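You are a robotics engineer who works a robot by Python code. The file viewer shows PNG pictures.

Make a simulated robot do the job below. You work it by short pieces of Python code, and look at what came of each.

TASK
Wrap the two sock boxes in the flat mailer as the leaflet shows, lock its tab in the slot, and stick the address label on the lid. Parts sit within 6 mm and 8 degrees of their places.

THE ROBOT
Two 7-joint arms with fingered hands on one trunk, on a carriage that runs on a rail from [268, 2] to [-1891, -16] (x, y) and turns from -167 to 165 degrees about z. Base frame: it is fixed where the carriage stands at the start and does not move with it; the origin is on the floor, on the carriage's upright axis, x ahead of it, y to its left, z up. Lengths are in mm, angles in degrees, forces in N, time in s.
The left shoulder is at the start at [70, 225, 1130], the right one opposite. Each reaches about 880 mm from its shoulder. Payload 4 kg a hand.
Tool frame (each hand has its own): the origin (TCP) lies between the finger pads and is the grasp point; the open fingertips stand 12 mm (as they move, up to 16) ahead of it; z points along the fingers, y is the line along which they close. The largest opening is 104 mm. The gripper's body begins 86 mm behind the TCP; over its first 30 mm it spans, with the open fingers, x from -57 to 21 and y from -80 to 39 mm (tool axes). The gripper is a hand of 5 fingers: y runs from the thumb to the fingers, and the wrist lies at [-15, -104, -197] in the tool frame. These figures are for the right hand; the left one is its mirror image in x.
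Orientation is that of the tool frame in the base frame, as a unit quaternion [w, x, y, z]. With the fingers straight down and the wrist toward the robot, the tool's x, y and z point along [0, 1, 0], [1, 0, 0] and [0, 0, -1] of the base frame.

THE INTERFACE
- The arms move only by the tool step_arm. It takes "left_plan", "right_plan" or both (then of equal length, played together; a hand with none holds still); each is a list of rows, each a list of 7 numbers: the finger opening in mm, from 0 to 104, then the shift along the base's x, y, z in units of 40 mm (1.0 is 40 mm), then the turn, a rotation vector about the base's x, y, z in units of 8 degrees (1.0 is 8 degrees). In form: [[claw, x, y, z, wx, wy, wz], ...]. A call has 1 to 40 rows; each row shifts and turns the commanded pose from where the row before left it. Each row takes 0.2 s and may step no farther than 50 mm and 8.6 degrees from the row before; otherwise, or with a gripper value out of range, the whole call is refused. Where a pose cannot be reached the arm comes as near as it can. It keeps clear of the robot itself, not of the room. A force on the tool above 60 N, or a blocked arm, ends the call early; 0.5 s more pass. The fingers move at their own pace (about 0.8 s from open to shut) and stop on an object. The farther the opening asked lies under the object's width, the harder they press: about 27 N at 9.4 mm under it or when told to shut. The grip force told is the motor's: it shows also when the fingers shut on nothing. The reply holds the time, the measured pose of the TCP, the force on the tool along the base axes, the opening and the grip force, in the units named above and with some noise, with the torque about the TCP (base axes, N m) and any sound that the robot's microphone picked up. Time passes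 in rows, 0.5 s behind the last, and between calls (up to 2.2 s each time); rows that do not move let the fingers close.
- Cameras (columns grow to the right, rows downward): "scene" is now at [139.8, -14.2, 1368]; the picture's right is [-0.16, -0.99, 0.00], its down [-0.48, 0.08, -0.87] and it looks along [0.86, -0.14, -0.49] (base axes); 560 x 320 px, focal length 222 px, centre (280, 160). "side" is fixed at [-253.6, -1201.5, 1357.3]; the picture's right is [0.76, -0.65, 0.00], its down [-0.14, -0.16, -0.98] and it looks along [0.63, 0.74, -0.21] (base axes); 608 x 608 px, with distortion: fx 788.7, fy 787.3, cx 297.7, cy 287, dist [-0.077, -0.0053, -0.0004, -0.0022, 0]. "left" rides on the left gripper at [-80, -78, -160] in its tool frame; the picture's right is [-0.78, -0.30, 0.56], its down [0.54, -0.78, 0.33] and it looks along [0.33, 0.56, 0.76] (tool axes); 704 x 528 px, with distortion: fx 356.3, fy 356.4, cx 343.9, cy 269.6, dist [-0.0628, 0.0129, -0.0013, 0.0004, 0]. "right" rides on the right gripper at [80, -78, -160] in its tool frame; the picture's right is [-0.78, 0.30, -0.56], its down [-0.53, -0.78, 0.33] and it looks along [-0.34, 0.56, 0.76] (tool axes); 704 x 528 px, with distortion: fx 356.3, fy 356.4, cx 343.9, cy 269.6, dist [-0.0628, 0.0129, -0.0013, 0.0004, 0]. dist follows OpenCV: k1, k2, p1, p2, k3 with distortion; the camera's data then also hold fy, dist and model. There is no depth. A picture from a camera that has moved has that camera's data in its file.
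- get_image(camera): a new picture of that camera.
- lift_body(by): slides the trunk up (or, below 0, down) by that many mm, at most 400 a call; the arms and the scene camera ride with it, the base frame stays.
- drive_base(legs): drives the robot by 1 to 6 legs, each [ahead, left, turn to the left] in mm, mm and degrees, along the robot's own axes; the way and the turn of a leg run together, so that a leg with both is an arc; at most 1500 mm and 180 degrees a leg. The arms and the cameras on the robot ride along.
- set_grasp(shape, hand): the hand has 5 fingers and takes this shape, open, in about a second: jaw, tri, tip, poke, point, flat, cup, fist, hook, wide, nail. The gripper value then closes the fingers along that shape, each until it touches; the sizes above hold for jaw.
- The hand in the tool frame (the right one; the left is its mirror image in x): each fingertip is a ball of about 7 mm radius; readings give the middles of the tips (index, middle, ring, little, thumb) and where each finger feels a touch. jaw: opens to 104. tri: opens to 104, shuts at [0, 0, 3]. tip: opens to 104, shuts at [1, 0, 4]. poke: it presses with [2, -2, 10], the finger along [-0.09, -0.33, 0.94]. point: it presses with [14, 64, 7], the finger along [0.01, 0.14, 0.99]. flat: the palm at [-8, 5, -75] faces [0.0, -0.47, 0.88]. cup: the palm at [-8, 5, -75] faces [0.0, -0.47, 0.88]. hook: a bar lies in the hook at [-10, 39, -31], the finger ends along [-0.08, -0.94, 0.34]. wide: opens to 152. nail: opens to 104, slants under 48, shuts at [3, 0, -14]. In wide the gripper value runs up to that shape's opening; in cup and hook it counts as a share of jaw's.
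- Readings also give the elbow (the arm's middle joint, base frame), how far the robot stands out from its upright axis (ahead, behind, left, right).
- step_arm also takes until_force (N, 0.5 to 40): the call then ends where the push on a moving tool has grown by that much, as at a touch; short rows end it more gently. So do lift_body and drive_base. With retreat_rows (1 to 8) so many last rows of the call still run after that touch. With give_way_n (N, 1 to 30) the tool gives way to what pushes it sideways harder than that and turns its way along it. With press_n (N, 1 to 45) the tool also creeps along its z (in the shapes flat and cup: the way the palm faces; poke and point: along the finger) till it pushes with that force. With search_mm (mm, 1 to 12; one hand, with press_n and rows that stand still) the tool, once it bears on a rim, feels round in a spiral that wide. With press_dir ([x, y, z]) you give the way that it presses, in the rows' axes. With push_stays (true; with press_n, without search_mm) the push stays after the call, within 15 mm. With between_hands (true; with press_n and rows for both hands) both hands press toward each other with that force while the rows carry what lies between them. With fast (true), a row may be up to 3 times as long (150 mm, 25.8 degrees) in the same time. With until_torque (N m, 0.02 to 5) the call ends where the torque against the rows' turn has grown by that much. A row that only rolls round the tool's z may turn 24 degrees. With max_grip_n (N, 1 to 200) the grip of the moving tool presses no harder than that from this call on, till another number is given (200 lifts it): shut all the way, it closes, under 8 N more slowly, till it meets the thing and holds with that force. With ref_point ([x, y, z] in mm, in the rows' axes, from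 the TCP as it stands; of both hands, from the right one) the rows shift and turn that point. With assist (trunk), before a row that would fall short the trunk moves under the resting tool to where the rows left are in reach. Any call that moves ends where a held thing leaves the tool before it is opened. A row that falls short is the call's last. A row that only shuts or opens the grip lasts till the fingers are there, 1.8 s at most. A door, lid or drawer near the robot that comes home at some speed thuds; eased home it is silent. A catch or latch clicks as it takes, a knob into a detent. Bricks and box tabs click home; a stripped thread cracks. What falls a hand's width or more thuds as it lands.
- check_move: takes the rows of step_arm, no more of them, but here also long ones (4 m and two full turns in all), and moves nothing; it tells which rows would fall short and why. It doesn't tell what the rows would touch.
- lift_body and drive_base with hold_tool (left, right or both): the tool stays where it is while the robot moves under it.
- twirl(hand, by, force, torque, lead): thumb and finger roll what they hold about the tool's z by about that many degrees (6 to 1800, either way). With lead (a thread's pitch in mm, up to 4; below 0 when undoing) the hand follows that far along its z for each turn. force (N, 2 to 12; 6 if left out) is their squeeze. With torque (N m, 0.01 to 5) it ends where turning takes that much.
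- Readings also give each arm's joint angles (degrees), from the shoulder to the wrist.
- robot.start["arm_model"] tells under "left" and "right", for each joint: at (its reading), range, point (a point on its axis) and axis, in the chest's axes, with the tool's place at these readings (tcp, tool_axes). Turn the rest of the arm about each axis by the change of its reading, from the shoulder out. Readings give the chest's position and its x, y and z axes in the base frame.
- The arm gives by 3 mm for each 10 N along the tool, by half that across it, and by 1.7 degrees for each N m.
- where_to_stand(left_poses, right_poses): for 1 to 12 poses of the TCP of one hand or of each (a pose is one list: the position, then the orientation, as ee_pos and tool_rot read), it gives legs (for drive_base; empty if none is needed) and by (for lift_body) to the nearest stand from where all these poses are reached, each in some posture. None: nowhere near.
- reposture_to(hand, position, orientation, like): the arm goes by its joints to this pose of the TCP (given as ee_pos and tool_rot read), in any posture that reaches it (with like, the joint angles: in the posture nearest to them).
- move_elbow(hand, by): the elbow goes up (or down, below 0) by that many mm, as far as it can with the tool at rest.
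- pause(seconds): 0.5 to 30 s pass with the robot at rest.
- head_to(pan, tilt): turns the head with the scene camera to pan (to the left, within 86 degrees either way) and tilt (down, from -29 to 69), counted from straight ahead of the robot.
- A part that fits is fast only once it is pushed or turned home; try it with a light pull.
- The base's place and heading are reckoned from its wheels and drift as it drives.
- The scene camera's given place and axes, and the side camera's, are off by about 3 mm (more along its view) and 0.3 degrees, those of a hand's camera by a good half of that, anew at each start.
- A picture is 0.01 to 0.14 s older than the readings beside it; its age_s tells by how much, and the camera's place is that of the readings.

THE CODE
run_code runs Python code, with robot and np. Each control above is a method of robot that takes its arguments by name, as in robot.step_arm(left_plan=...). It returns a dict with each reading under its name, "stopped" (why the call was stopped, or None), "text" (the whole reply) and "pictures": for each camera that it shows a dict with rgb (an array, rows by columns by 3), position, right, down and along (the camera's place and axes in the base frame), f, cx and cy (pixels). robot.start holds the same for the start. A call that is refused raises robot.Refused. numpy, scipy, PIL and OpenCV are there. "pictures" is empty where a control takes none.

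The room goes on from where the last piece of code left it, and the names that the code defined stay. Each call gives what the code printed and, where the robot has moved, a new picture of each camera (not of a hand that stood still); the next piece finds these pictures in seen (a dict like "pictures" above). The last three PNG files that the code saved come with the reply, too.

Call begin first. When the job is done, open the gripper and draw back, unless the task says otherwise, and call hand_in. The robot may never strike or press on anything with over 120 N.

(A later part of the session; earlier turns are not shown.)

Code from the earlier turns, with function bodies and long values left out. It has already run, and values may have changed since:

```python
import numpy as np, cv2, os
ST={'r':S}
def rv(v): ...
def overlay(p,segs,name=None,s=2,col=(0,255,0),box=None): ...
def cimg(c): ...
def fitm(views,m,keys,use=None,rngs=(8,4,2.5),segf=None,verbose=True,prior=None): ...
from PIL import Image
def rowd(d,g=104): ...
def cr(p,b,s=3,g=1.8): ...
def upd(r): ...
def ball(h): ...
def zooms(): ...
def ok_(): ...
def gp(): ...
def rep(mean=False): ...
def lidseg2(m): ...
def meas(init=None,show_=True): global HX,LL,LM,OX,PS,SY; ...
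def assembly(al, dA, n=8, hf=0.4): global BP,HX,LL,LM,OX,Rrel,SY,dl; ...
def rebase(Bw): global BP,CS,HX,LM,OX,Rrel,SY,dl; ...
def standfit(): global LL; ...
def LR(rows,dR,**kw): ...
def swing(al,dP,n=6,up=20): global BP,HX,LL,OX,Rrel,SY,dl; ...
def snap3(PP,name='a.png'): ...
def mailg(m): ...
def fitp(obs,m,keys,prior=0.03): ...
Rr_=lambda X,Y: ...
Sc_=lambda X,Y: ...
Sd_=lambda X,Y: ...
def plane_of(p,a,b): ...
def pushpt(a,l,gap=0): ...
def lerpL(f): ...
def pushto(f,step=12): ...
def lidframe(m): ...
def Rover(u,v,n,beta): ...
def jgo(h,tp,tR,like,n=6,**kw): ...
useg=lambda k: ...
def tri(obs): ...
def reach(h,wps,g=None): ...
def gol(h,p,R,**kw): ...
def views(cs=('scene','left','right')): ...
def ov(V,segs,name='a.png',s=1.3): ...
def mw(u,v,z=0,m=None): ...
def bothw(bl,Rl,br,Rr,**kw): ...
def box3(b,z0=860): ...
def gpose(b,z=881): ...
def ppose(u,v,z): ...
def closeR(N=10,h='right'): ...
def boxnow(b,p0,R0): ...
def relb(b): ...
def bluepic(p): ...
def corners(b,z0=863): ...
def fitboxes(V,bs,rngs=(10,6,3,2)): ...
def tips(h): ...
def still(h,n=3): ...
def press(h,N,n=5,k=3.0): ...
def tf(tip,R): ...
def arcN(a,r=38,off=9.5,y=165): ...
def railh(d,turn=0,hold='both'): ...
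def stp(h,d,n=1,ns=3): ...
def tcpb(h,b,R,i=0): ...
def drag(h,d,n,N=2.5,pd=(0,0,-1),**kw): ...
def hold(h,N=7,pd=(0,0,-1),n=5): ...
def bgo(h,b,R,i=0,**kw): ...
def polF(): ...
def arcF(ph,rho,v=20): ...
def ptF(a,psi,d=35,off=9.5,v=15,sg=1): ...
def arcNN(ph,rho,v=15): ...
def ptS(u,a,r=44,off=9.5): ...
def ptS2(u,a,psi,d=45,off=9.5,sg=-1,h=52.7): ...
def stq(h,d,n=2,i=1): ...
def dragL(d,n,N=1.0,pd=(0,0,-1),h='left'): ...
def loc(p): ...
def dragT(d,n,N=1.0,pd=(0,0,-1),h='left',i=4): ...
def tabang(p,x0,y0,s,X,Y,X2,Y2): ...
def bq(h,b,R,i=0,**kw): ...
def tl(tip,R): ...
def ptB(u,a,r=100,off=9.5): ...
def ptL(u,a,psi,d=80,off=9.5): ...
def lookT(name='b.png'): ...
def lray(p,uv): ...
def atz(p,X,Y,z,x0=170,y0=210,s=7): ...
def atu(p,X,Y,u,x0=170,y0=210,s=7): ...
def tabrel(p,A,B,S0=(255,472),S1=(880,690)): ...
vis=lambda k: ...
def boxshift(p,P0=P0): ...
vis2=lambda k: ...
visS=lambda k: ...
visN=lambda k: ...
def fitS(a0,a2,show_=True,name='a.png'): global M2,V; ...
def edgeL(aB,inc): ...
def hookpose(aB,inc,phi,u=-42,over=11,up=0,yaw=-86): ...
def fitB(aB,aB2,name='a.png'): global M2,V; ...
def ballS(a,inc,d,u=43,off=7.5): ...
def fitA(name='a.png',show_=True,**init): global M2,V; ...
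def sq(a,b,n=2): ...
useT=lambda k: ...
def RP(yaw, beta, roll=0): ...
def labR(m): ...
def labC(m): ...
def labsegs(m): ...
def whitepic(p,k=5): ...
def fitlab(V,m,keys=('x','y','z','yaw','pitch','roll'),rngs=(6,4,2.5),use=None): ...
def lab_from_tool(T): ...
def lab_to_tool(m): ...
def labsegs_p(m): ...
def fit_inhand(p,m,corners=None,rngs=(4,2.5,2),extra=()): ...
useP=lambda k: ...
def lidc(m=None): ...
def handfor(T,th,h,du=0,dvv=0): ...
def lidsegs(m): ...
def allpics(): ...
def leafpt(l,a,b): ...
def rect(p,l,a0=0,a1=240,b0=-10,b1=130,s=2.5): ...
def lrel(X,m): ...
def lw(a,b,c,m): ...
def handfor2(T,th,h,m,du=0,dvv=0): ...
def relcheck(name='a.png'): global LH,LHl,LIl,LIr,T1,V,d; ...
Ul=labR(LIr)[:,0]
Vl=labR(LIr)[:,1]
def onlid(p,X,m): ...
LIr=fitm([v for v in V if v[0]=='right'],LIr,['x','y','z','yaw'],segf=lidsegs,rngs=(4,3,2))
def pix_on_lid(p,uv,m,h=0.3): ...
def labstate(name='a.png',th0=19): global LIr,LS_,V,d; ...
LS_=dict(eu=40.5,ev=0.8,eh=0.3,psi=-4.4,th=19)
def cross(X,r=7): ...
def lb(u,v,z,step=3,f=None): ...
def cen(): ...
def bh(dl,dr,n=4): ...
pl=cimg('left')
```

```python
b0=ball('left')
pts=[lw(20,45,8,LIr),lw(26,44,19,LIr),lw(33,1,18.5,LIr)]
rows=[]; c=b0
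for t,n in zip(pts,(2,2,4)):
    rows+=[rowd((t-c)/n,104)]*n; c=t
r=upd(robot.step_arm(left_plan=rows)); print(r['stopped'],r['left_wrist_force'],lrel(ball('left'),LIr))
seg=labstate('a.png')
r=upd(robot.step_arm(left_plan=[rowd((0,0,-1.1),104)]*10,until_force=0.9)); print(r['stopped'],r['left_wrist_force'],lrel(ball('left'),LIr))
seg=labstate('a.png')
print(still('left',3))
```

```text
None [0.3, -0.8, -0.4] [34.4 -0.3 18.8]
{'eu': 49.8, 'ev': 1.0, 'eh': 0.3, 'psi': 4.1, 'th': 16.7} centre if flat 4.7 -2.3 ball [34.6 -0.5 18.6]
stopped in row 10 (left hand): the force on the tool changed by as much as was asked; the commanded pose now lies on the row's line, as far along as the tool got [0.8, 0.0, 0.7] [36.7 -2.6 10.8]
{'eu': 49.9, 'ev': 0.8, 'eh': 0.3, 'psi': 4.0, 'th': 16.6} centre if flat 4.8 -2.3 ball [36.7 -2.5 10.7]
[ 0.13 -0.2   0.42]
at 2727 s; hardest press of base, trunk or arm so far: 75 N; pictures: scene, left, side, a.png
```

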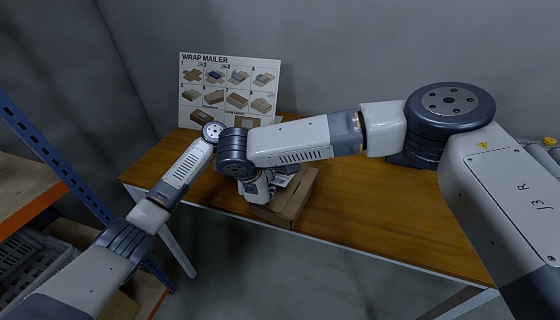

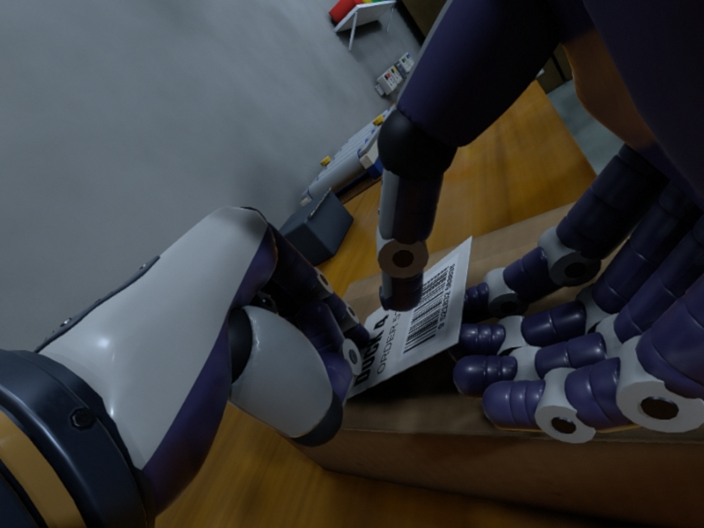

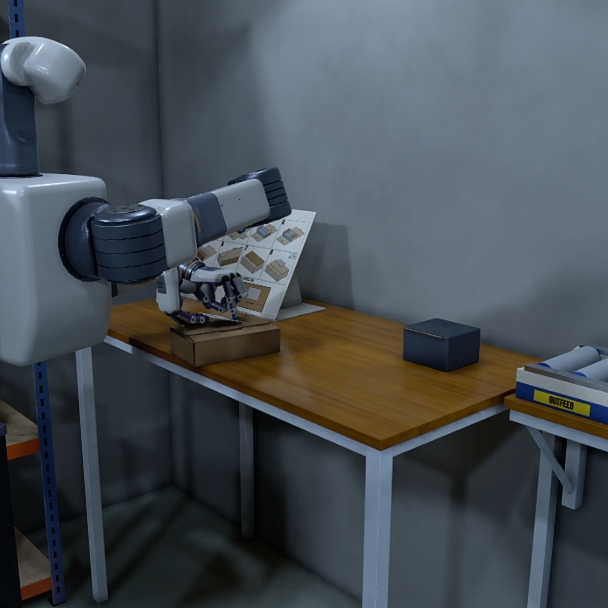

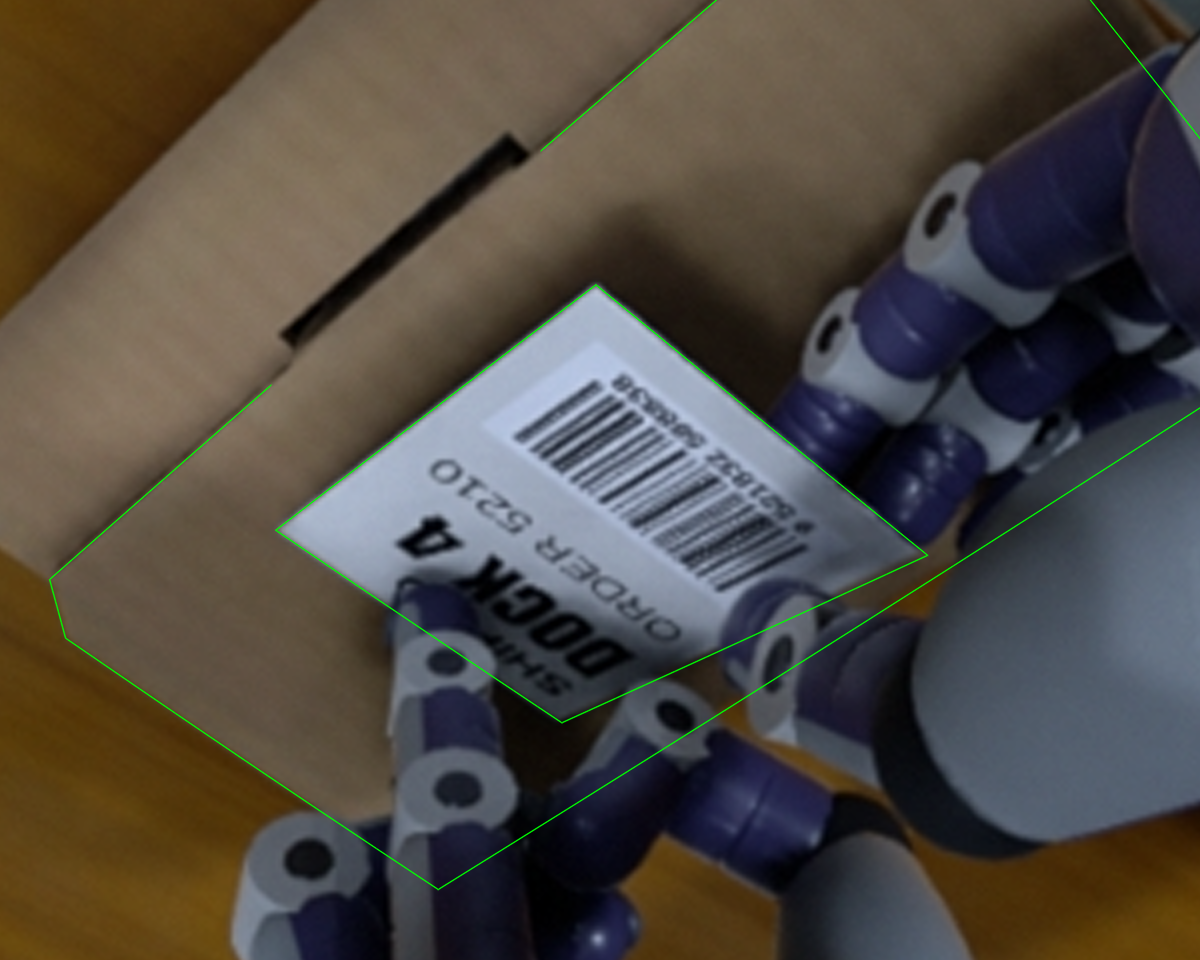

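```python
bh(-Ul*3.0+Vl*0.5,Vl*2.5)
seg=labstate('a.png')
```

```text
bh None [0.01, -0.15, 0.2] [0.22, -0.4, -0.28] idx [-35.3   6.9  14.9]
{'eu': 44.9, 'ev': 4.1, 'eh': 0.3, 'psi': 2.7, 'th': 17.6} centre if flat -0.2 2.0 ball [34.7 -2.9 10.3]
at 2729 s; hardest press of base, trunk or arm so far: 75 N; pictures: scene, side, a.png
```

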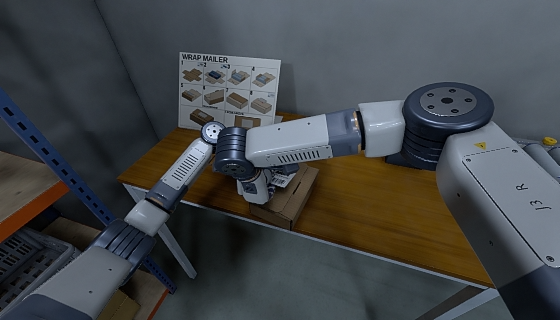

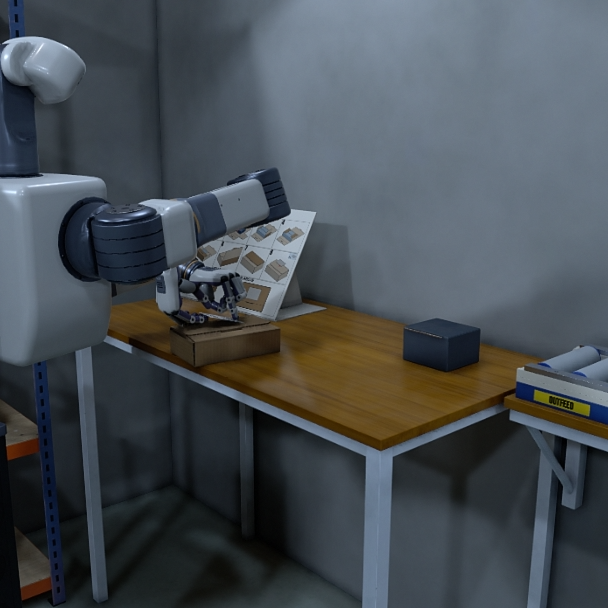

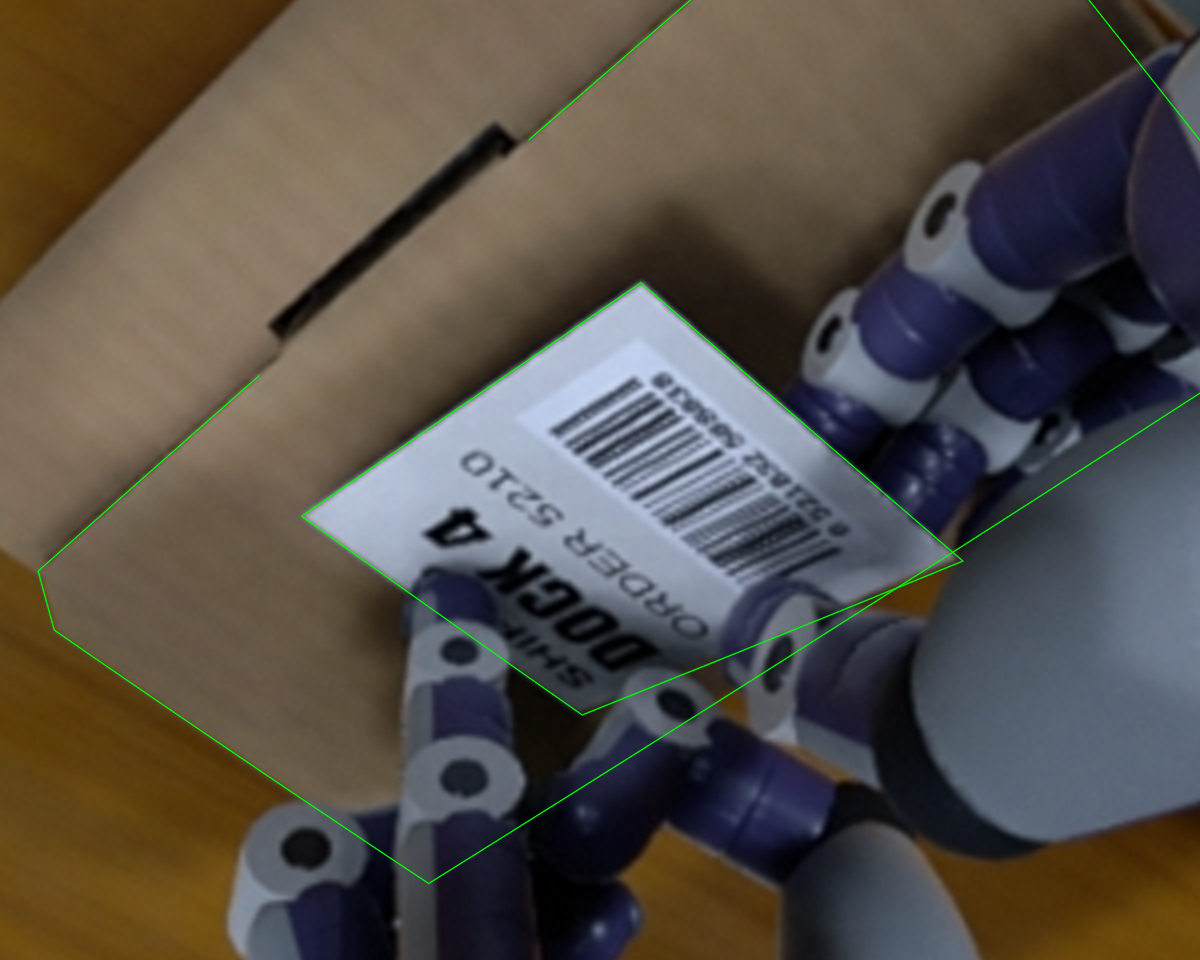

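```python
for k in range(2):
    r=upd(robot.step_arm(right_plan=[rowd(-Ul*3.0,12)]))
    print(r['right_wrist_force'],r['left_wrist_force'],'idx',lrel(tips('right')[0],LIr))
    seg=labstate('a.png')
    if cen()[0]<-1.5: break
pl=cimg('left'); Image.fromarray(cr(pl,(300,200,620,440),4)).save('b.png')
```

```text
[1.1, -0.5, 0.2] [0.3, 0.0, 0.5] idx [-37.6   7.1  17.1]
{'eu': 44.3, 'ev': 4.9, 'eh': 0.3, 'psi': 2.6, 'th': 17.2} centre if flat -0.9 2.9 ball [31.8 -1.9  8.4]
[-0.4, 0.3, -0.1] [0.4, 0.5, 0.5] idx [-41.    5.6  15.7]
{'eu': 44.1, 'ev': 5.0, 'eh': 0.3, 'psi': 2.6, 'th': 16.6} centre if flat -1.0 3.0 ball [32.5 -0.4  9.1]
at 2730 s; hardest press of base, trunk or arm so far: 75 N; pictures: scene, right, side, a.png, b.png
```

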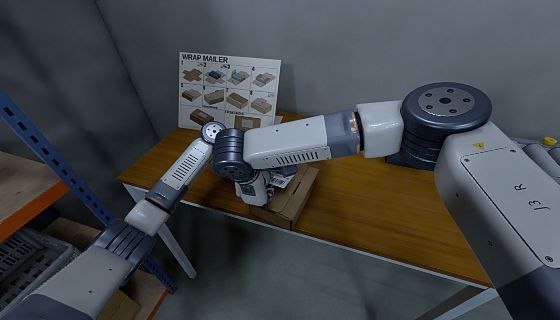

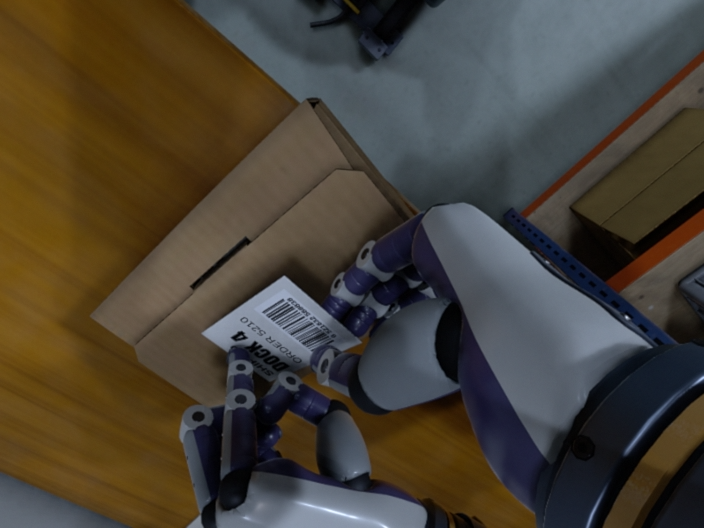

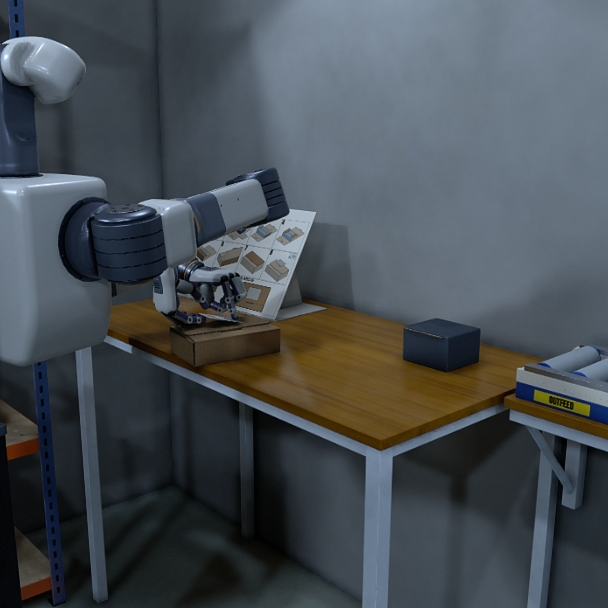

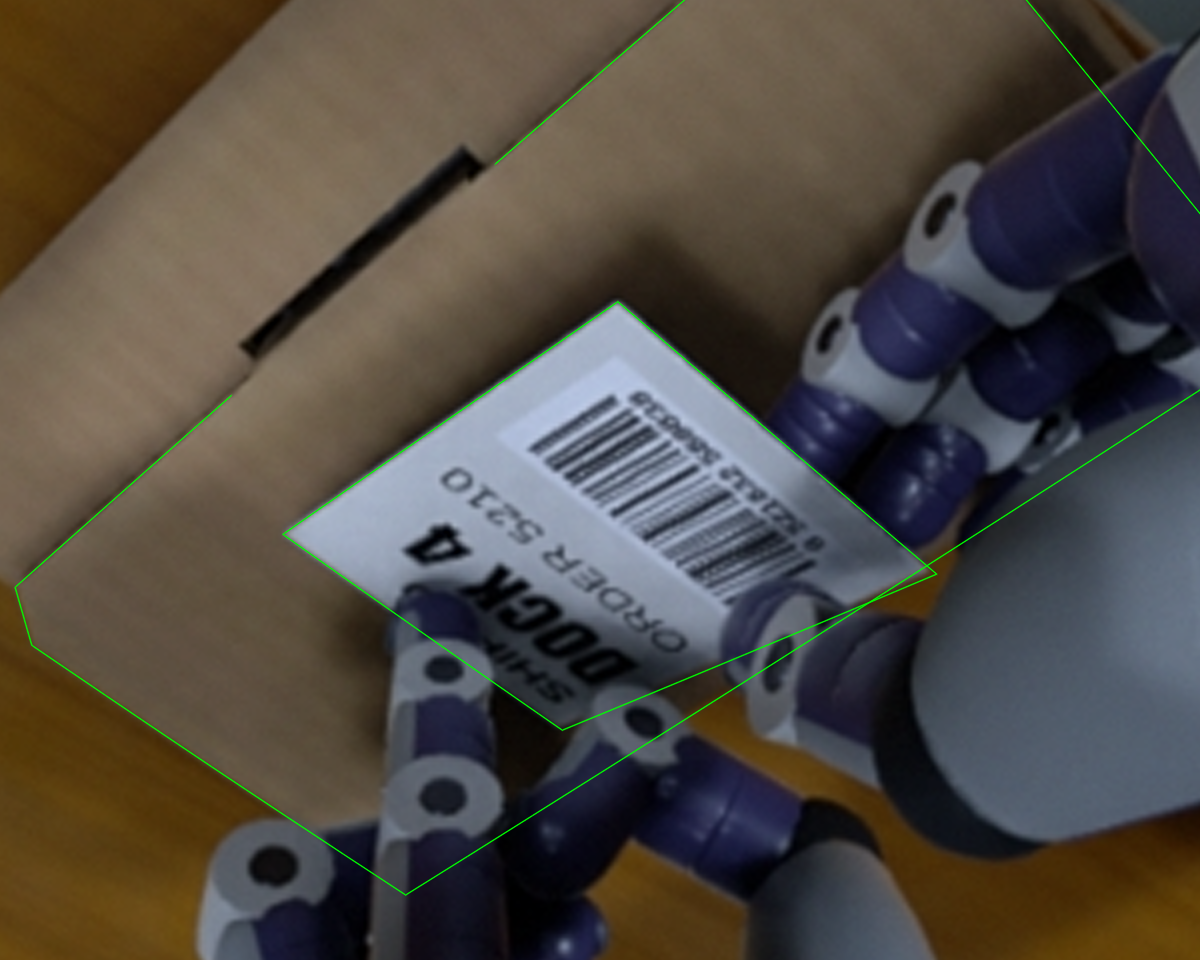

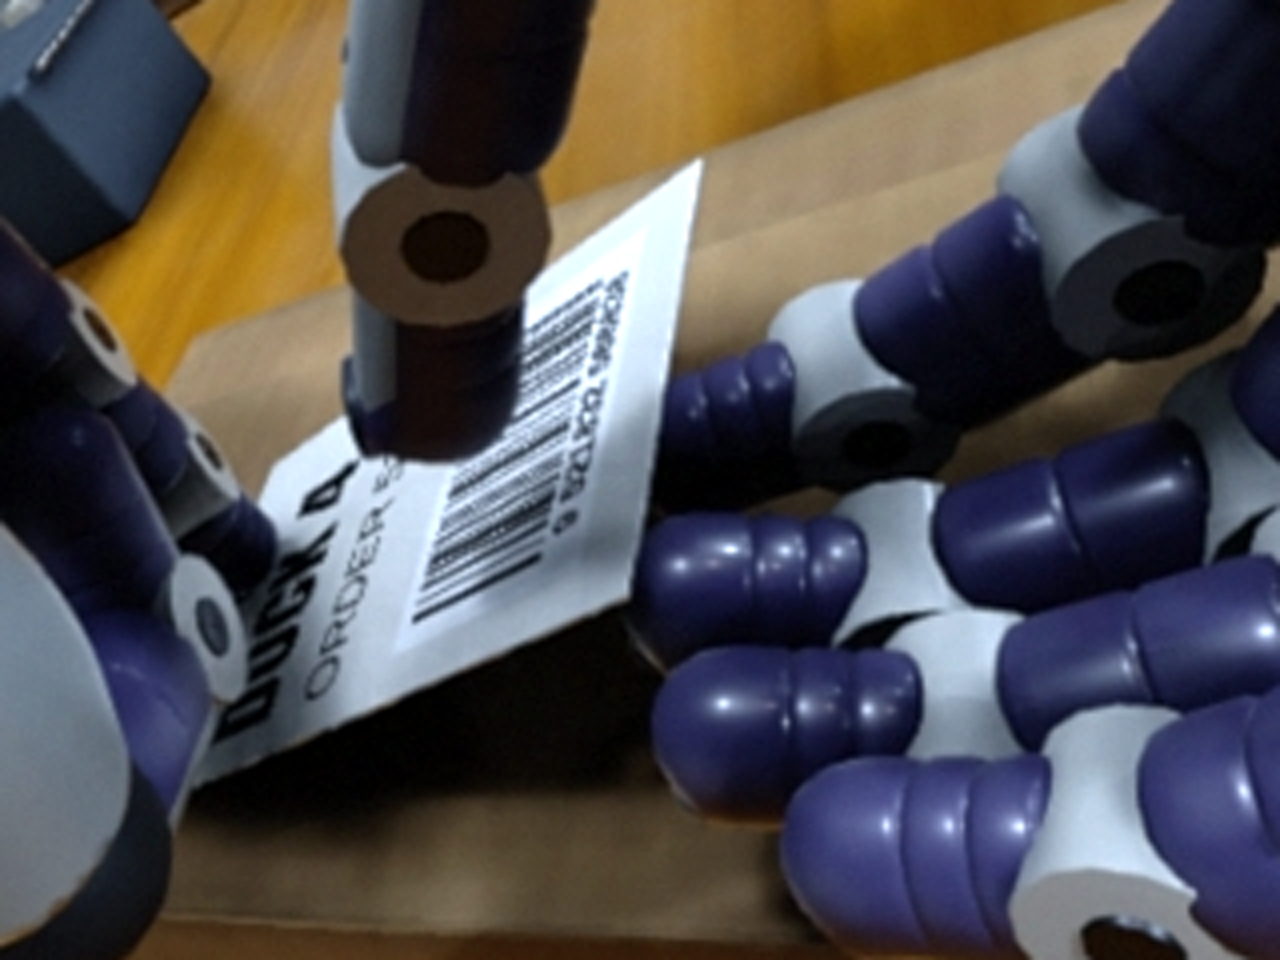

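```python
b0=ball('left'); bl=lrel(b0,LIr)
pts=[lw(bl[0]+2,bl[1],20,LIr),lw(26,46,20,LIr)]
rows=[]; c=b0
for t,n in zip(pts,(2,4)):
    rows+=[rowd((t-c)/n,104)]*n; c=t
r=upd(robot.step_arm(left_plan=rows)); print(r['stopped'],r['left_wrist_force'],lrel(ball('left'),LIr))
seg=labstate('a.png')
F=stq('right',Ul*2.5,n=2,i=0)
seg=labstate('a.png')
lb(20,46,6,step=3)
seg=labstate('a.png'); print('idx',lrel(tips('right')[0],LIr))
```

```text
None [0.2, 0.9, 0.6] [24.8 48.1 21. ]
{'eu': 44.1, 'ev': 5.3, 'eh': 0.3, 'psi': 2.3, 'th': 16.6} centre if flat -1.1 3.5 ball [23.4 47.  19.9]
   [-0.01  0.02  0.29] [-39.1  23.   76.6] [[6.1, 7.0, 1.8], None, None, None, None]
{'eu': 45.4, 'ev': 5.4, 'eh': 0.3, 'psi': 2.1, 'th': 16.9} centre if flat 0.2 3.7 ball [23.3 47.6 19.9]
  L None [ 0.22  0.17 -0.31] [21.9 45.8  5.5] [[-4.3, -4.9, 7.3], None, None, None, None]
{'eu': 45.3, 'ev': 5.5, 'eh': 0.3, 'psi': 2.2, 'th': 17.0} centre if flat 0.1 3.8 ball [22.  45.8  5.5]
idx [-39.6   6.9  14.6]
at 2735 s; hardest press of base, trunk or arm so far: 75 N; pictures: scene, left, side, a.png
```

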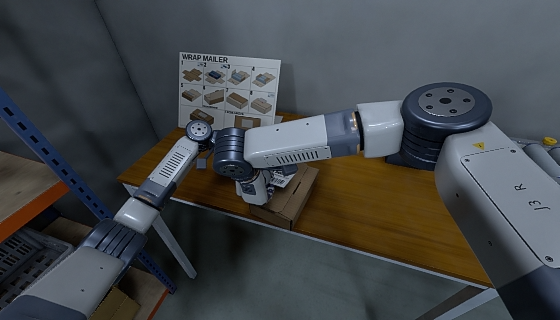

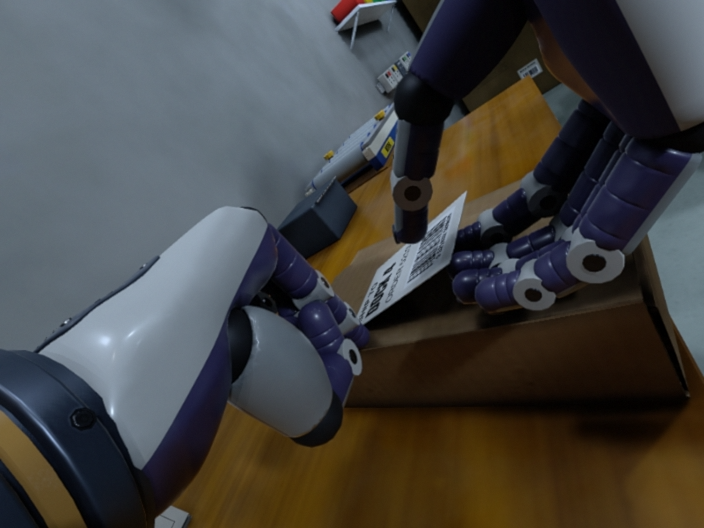

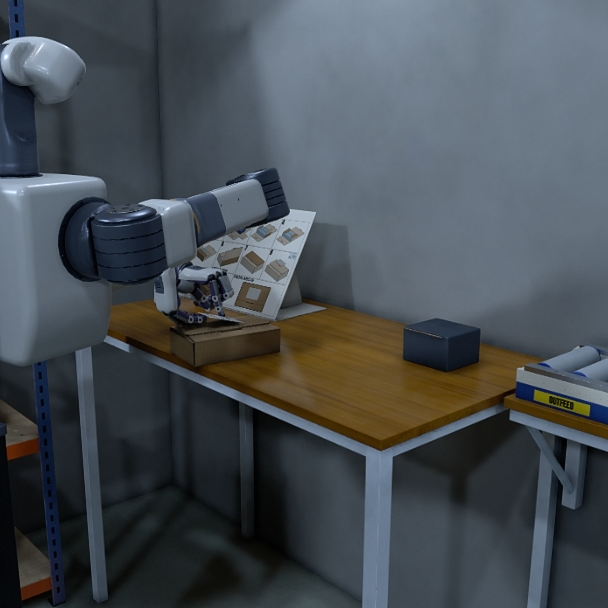

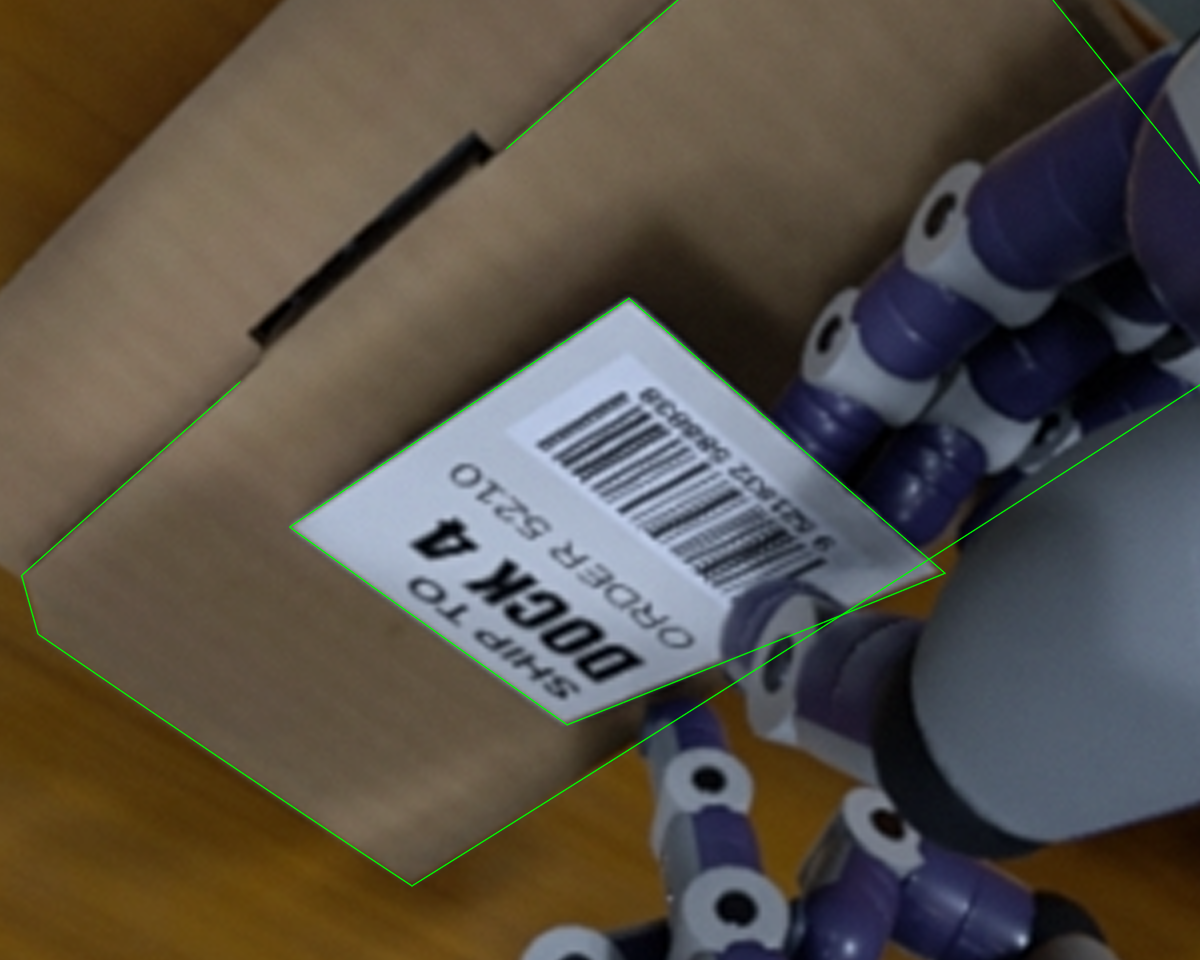

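```python
def tapS(depth):
    # from the parked point: in by depth, and out again
    n=max(2,int(np.ceil(depth/2.0)))
    rows=[rowd(-Vl*depth/n,104)]*n+[rowd((0,0,0),104)]*2+[rowd(Vl*depth,104)]
    r=upd(robot.step_arm(left_plan=rows)); print('tap',depth,r['stopped'],r['left_wrist_force'])
    labstate('a.png')
dep=5.5
for k in range(4):
    tapS(dep)
    if cen()[1]<1.2 or abs(LS_['psi'])>4 or LS_['th']<14: break
    dep+=1.4
```

```text
tap 5.5 None [-0.4, 0.6, -0.1]
{'eu': 45.9, 'ev': 3.9, 'eh': 0.3, 'psi': 2.9, 'th': 16.8} centre if flat 0.8 1.7 ball [21.5 45.7  5.4]
tap 6.9 None [0.3, 0.9, -0.1]
{'eu': 46.3, 'ev': 2.8, 'eh': 0.3, 'psi': 3.0, 'th': 16.6} centre if flat 1.2 0.4 ball [20.3 44.2  3.5]
at 2738 s; hardest press of base, trunk or arm so far: 75 N; pictures: scene, side, a.png
```

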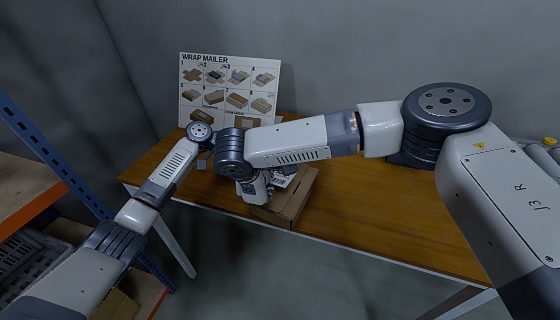

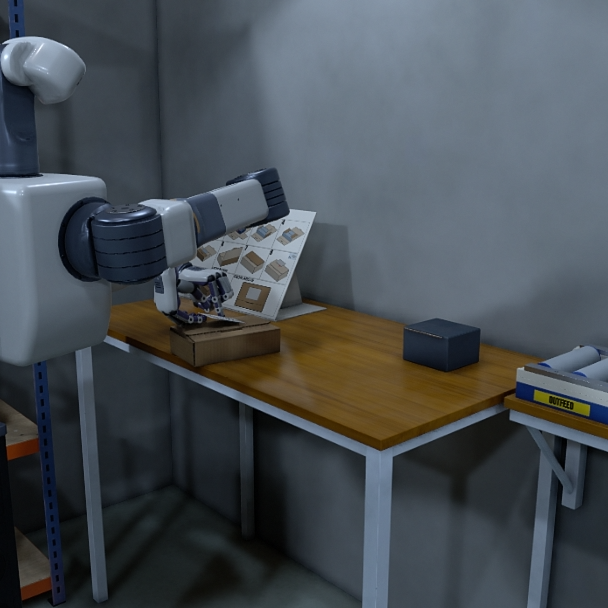

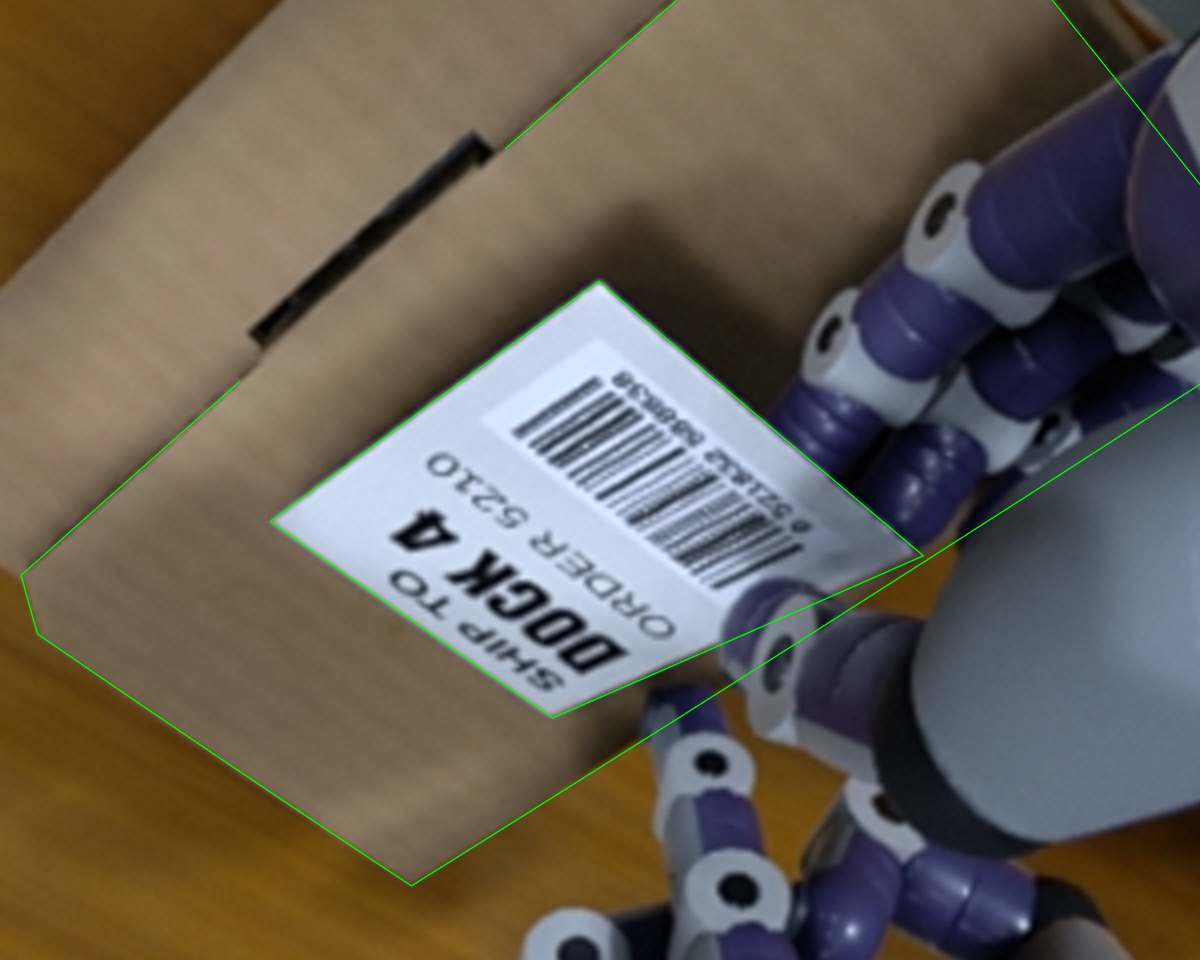

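```python
rows=[rowd(-Ul*18+np.array([0,0,0.7]),12),rowd(-Ul*14+np.array([0,0,1.5]),12)]
print(robot.check_move(right_plan=rows)['text'][:400])
r=upd(robot.step_arm(left_plan=[rowd(Vl*2+np.array([0,0,6.]),104)]))
ST['r'].pop('heard',None)
r=upd(robot.step_arm(right_plan=rows)); print(r['stopped'],r['right_wrist_force'],r.get('heard'),r.get('right_joints'))
pr=cimg('right'); pl=cimg('left')
Image.fromarray(cr(pr,(60,120,460,460),3,1.3)).save('a.png')
Image.fromarray(cr(pl,(260,160,704,480),3,1.5)).save('b.png')
```

```text
every row is in reach
right fingertips at the last pose, as now bent (base frame): [[635.0, 198.0, 939.0], [634.0, 215.0, 938.0], [630.0, 231.0, 939.0], [619.0, 247.0, 943.0], [648.0, 206.0, 963.0]]
None [-0.4, -0.3, -0.2] None None
at 2740 s; hardest press of base, trunk or arm so far: 75 N; pictures: scene, right, left, side, a.png, b.png
```

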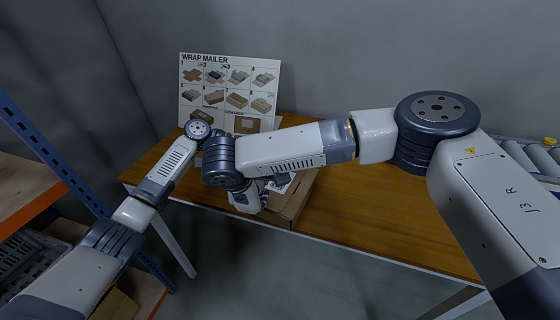

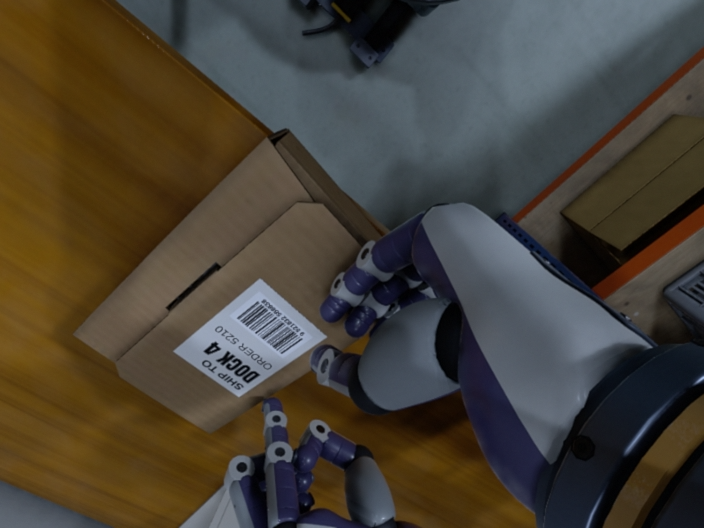

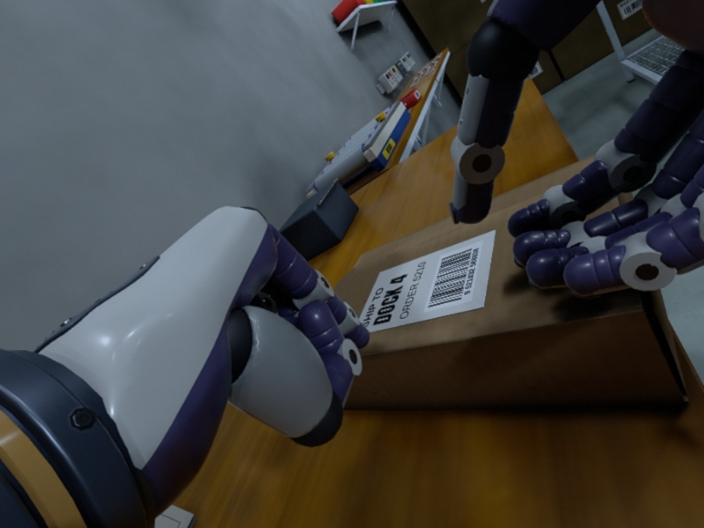

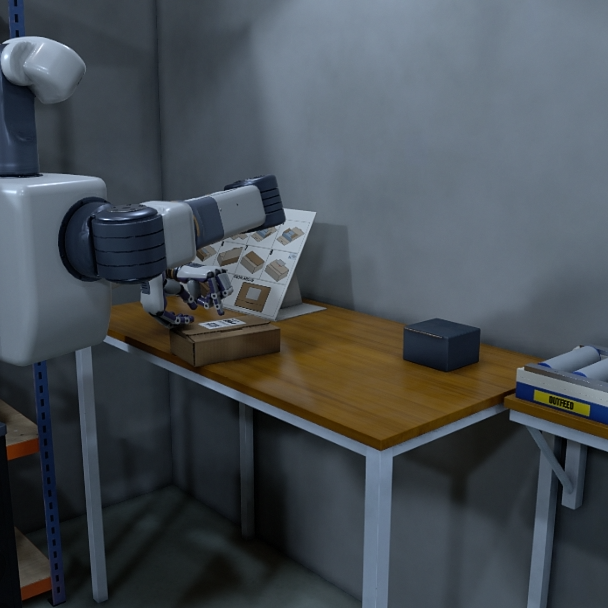

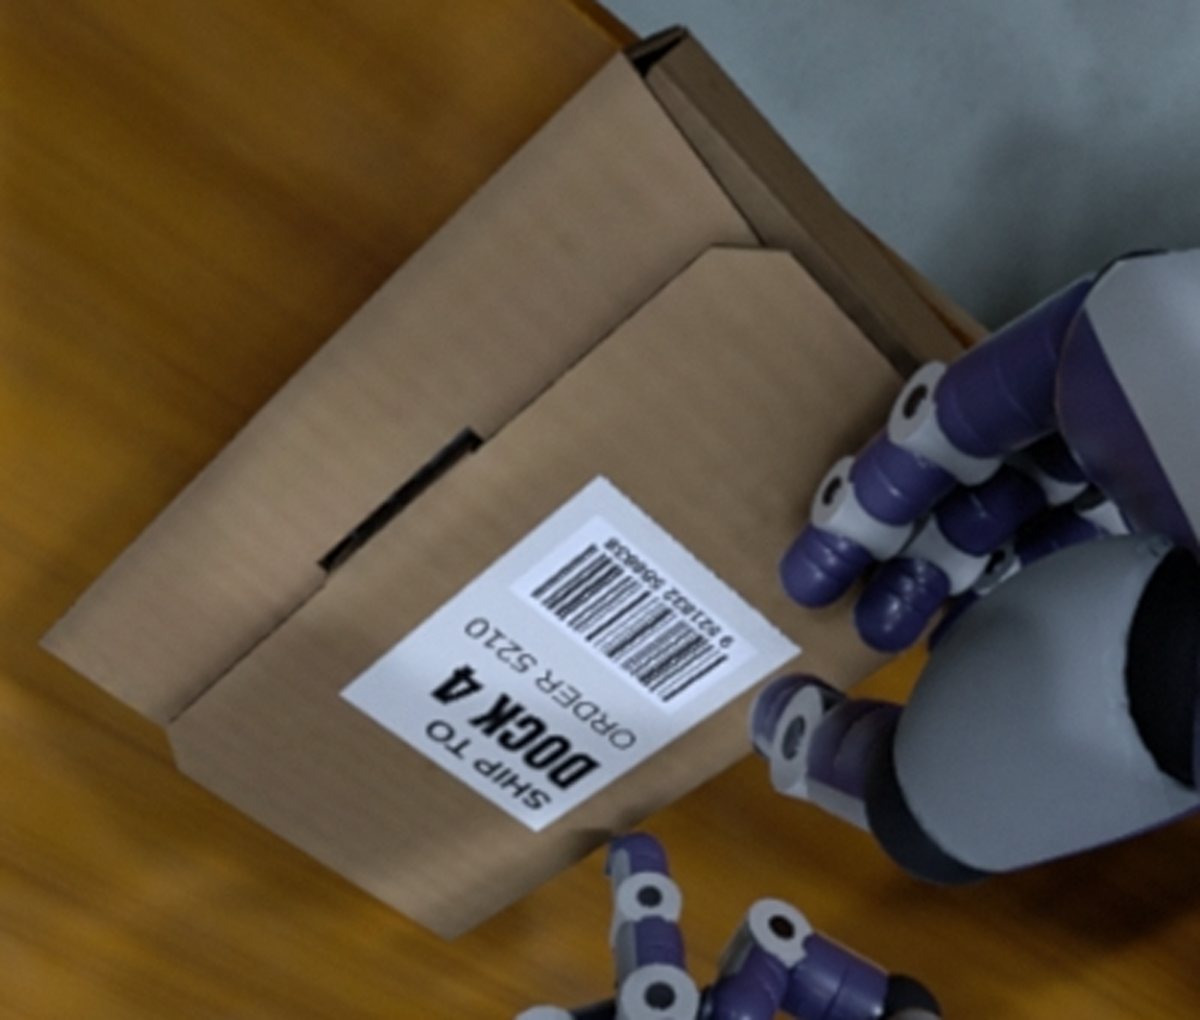

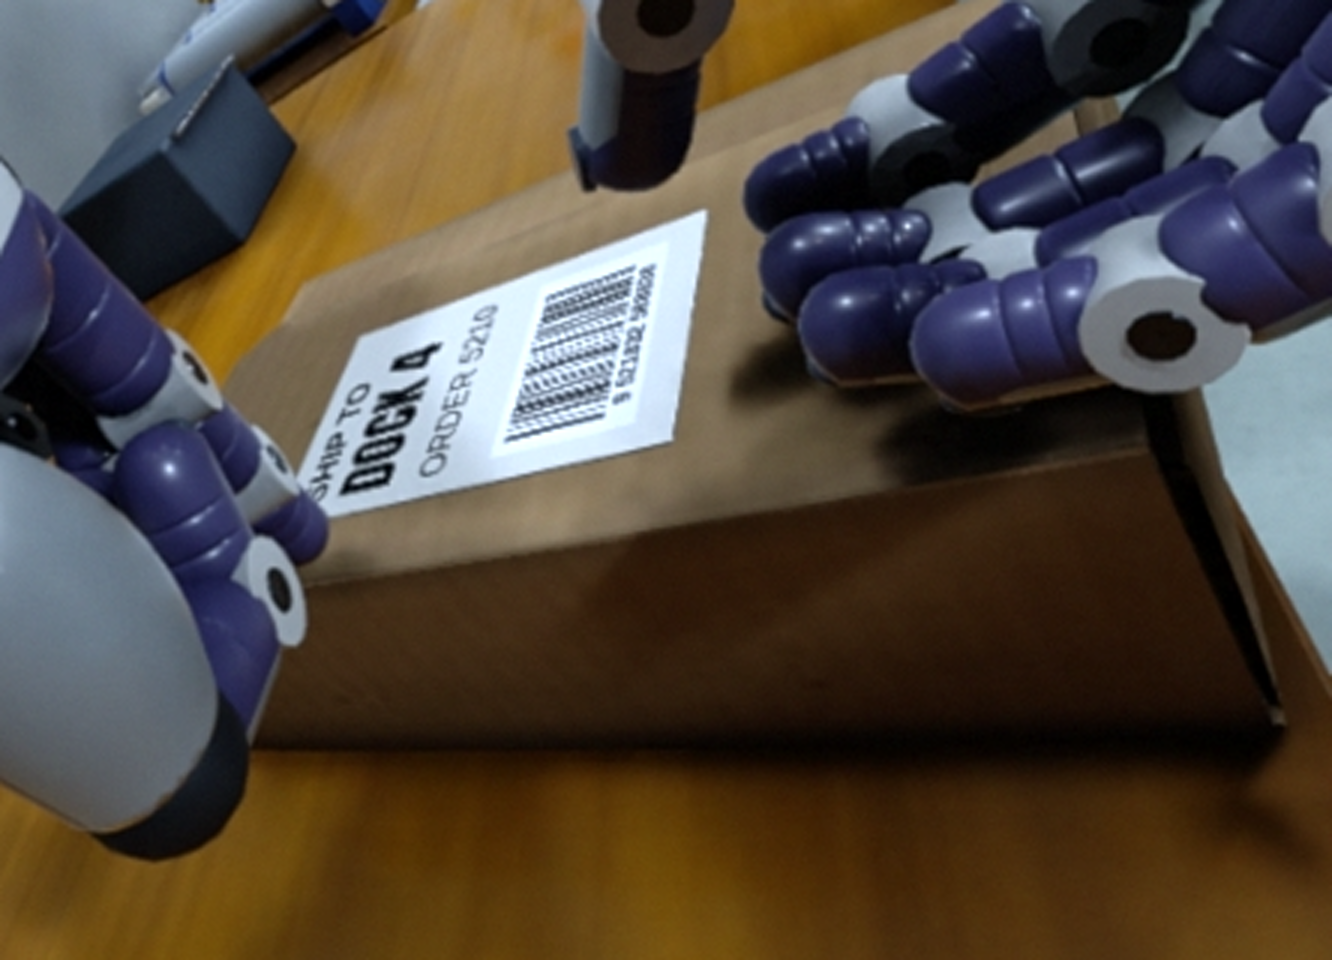

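```python
def labflat(name='a.png',cam='right',box=(60,160,420,460),s=3):
    global LIr,LF_
    p=cimg(cam)
    LIr=fitm([(cam,p)],LIr,['x','y','z','yaw'],segf=lidsegs,rngs=(5,3,2),verbose=False)
    def sg(m):
        R=labR(LIr)@rv([0,0,m['psi']]); C=lw(m['cu'],m['cv'],m['h'],LIr); P=lambda a,b:C+R@np.array([a*m['l']/2,b*m['w']/2,0])
        return {0:(P(1,1),P(1,-1)),1:(P(1,-1),P(-1,-1)),2:(P(-1,-1),P(-1,1)),3:(P(-1,1),P(1,1))}
    LF_=fitm([(cam[0]+'_',whitepic(p))],LF_,['cu','cv','psi','l','w'],segf=sg,rngs=(9,6,4,2.5),verbose=False)
    print(cam,{k:round(float(v),1) for k,v in LF_.items()},{k:round(float(LIr[k]),1) for k in ('x','y','z','yaw')})
    if name: Image.fromarray(overlay(p,list(lidsegs(LIr).values())+list(sg(LF_).values()),s=s,box=box)).save(name)
    return sg
LF_=dict(cu=1.2,cv=0.4,psi=3.0,h=0.3,l=90.4,w=60.4)
sg=labflat('a.png')
```

```text
right {'cu': 2.4, 'cv': 2.5, 'psi': 0.7, 'h': 0.3, 'l': 90.0, 'w': 60.0} {'x': 704.6, 'y': 181.0, 'z': 920.1, 'yaw': -8.5}
at 2740 s; hardest press of base, trunk or arm so far: 75 N; pictures: a.png
```

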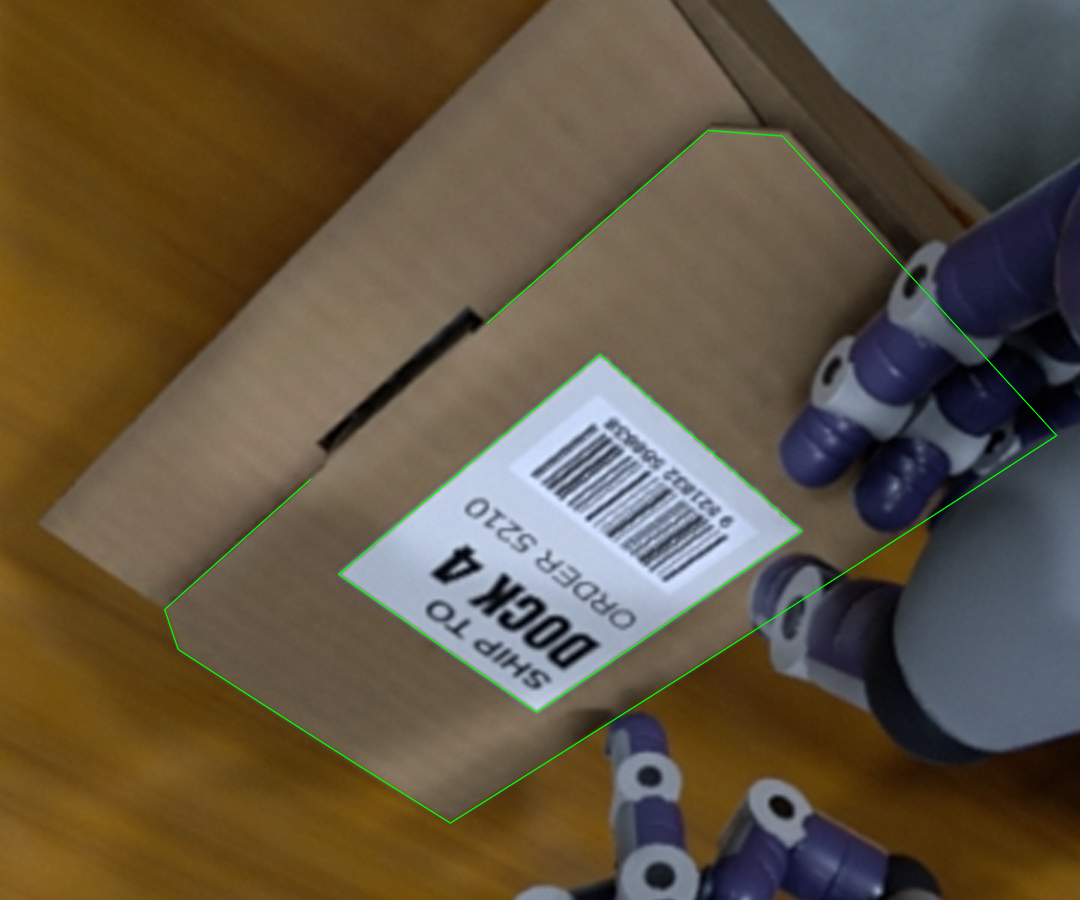

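```python
r=upd(robot.step_arm(right_plan=[rowd(-Ul*5+np.array([0,0,4.]),12)]*2))
sg=labflat(None)
lb(8,2,14,step=8)
r=upd(robot.step_arm(left_plan=[rowd((0,0,-1.0),104)]*14,until_force=0.8)); print(r['stopped'],r['left_wrist_force'],lrel(ball('left'),LIr),r.get('heard'))
print(still('left',3))
LF0=dict(LF_)
sg=labflat('a.png')
```

```text
right {'cu': 3.1, 'cv': 2.4, 'psi': 0.6, 'h': 0.3, 'l': 89.8, 'w': 59.8} {'x': 703.0, 'y': 181.7, 'z': 920.7, 'yaw': -8.6}
  L None [-0.28  0.03 -0.12] [ 8.8  3.3 14.9] [[-4.3, -4.9, 7.3], None, None, None, None]
stopped in row 12 (left hand): the force on the tool changed by as much as was asked; the commanded pose now lies on the row's line, as far along as the tool got [1.0, 0.2, 0.7] [6.7 3.4 5.7] None
[0.13 0.09 0.68]
right {'cu': 3.0, 'cv': 1.9, 'psi': 0.4, 'h': 0.3, 'l': 89.3, 'w': 59.4} {'x': 702.4, 'y': 181.9, 'z': 921.6, 'yaw': -8.5}
at 2747 s; hardest press of base, trunk or arm so far: 75 N; pictures: scene, right, left, side, a.png
```

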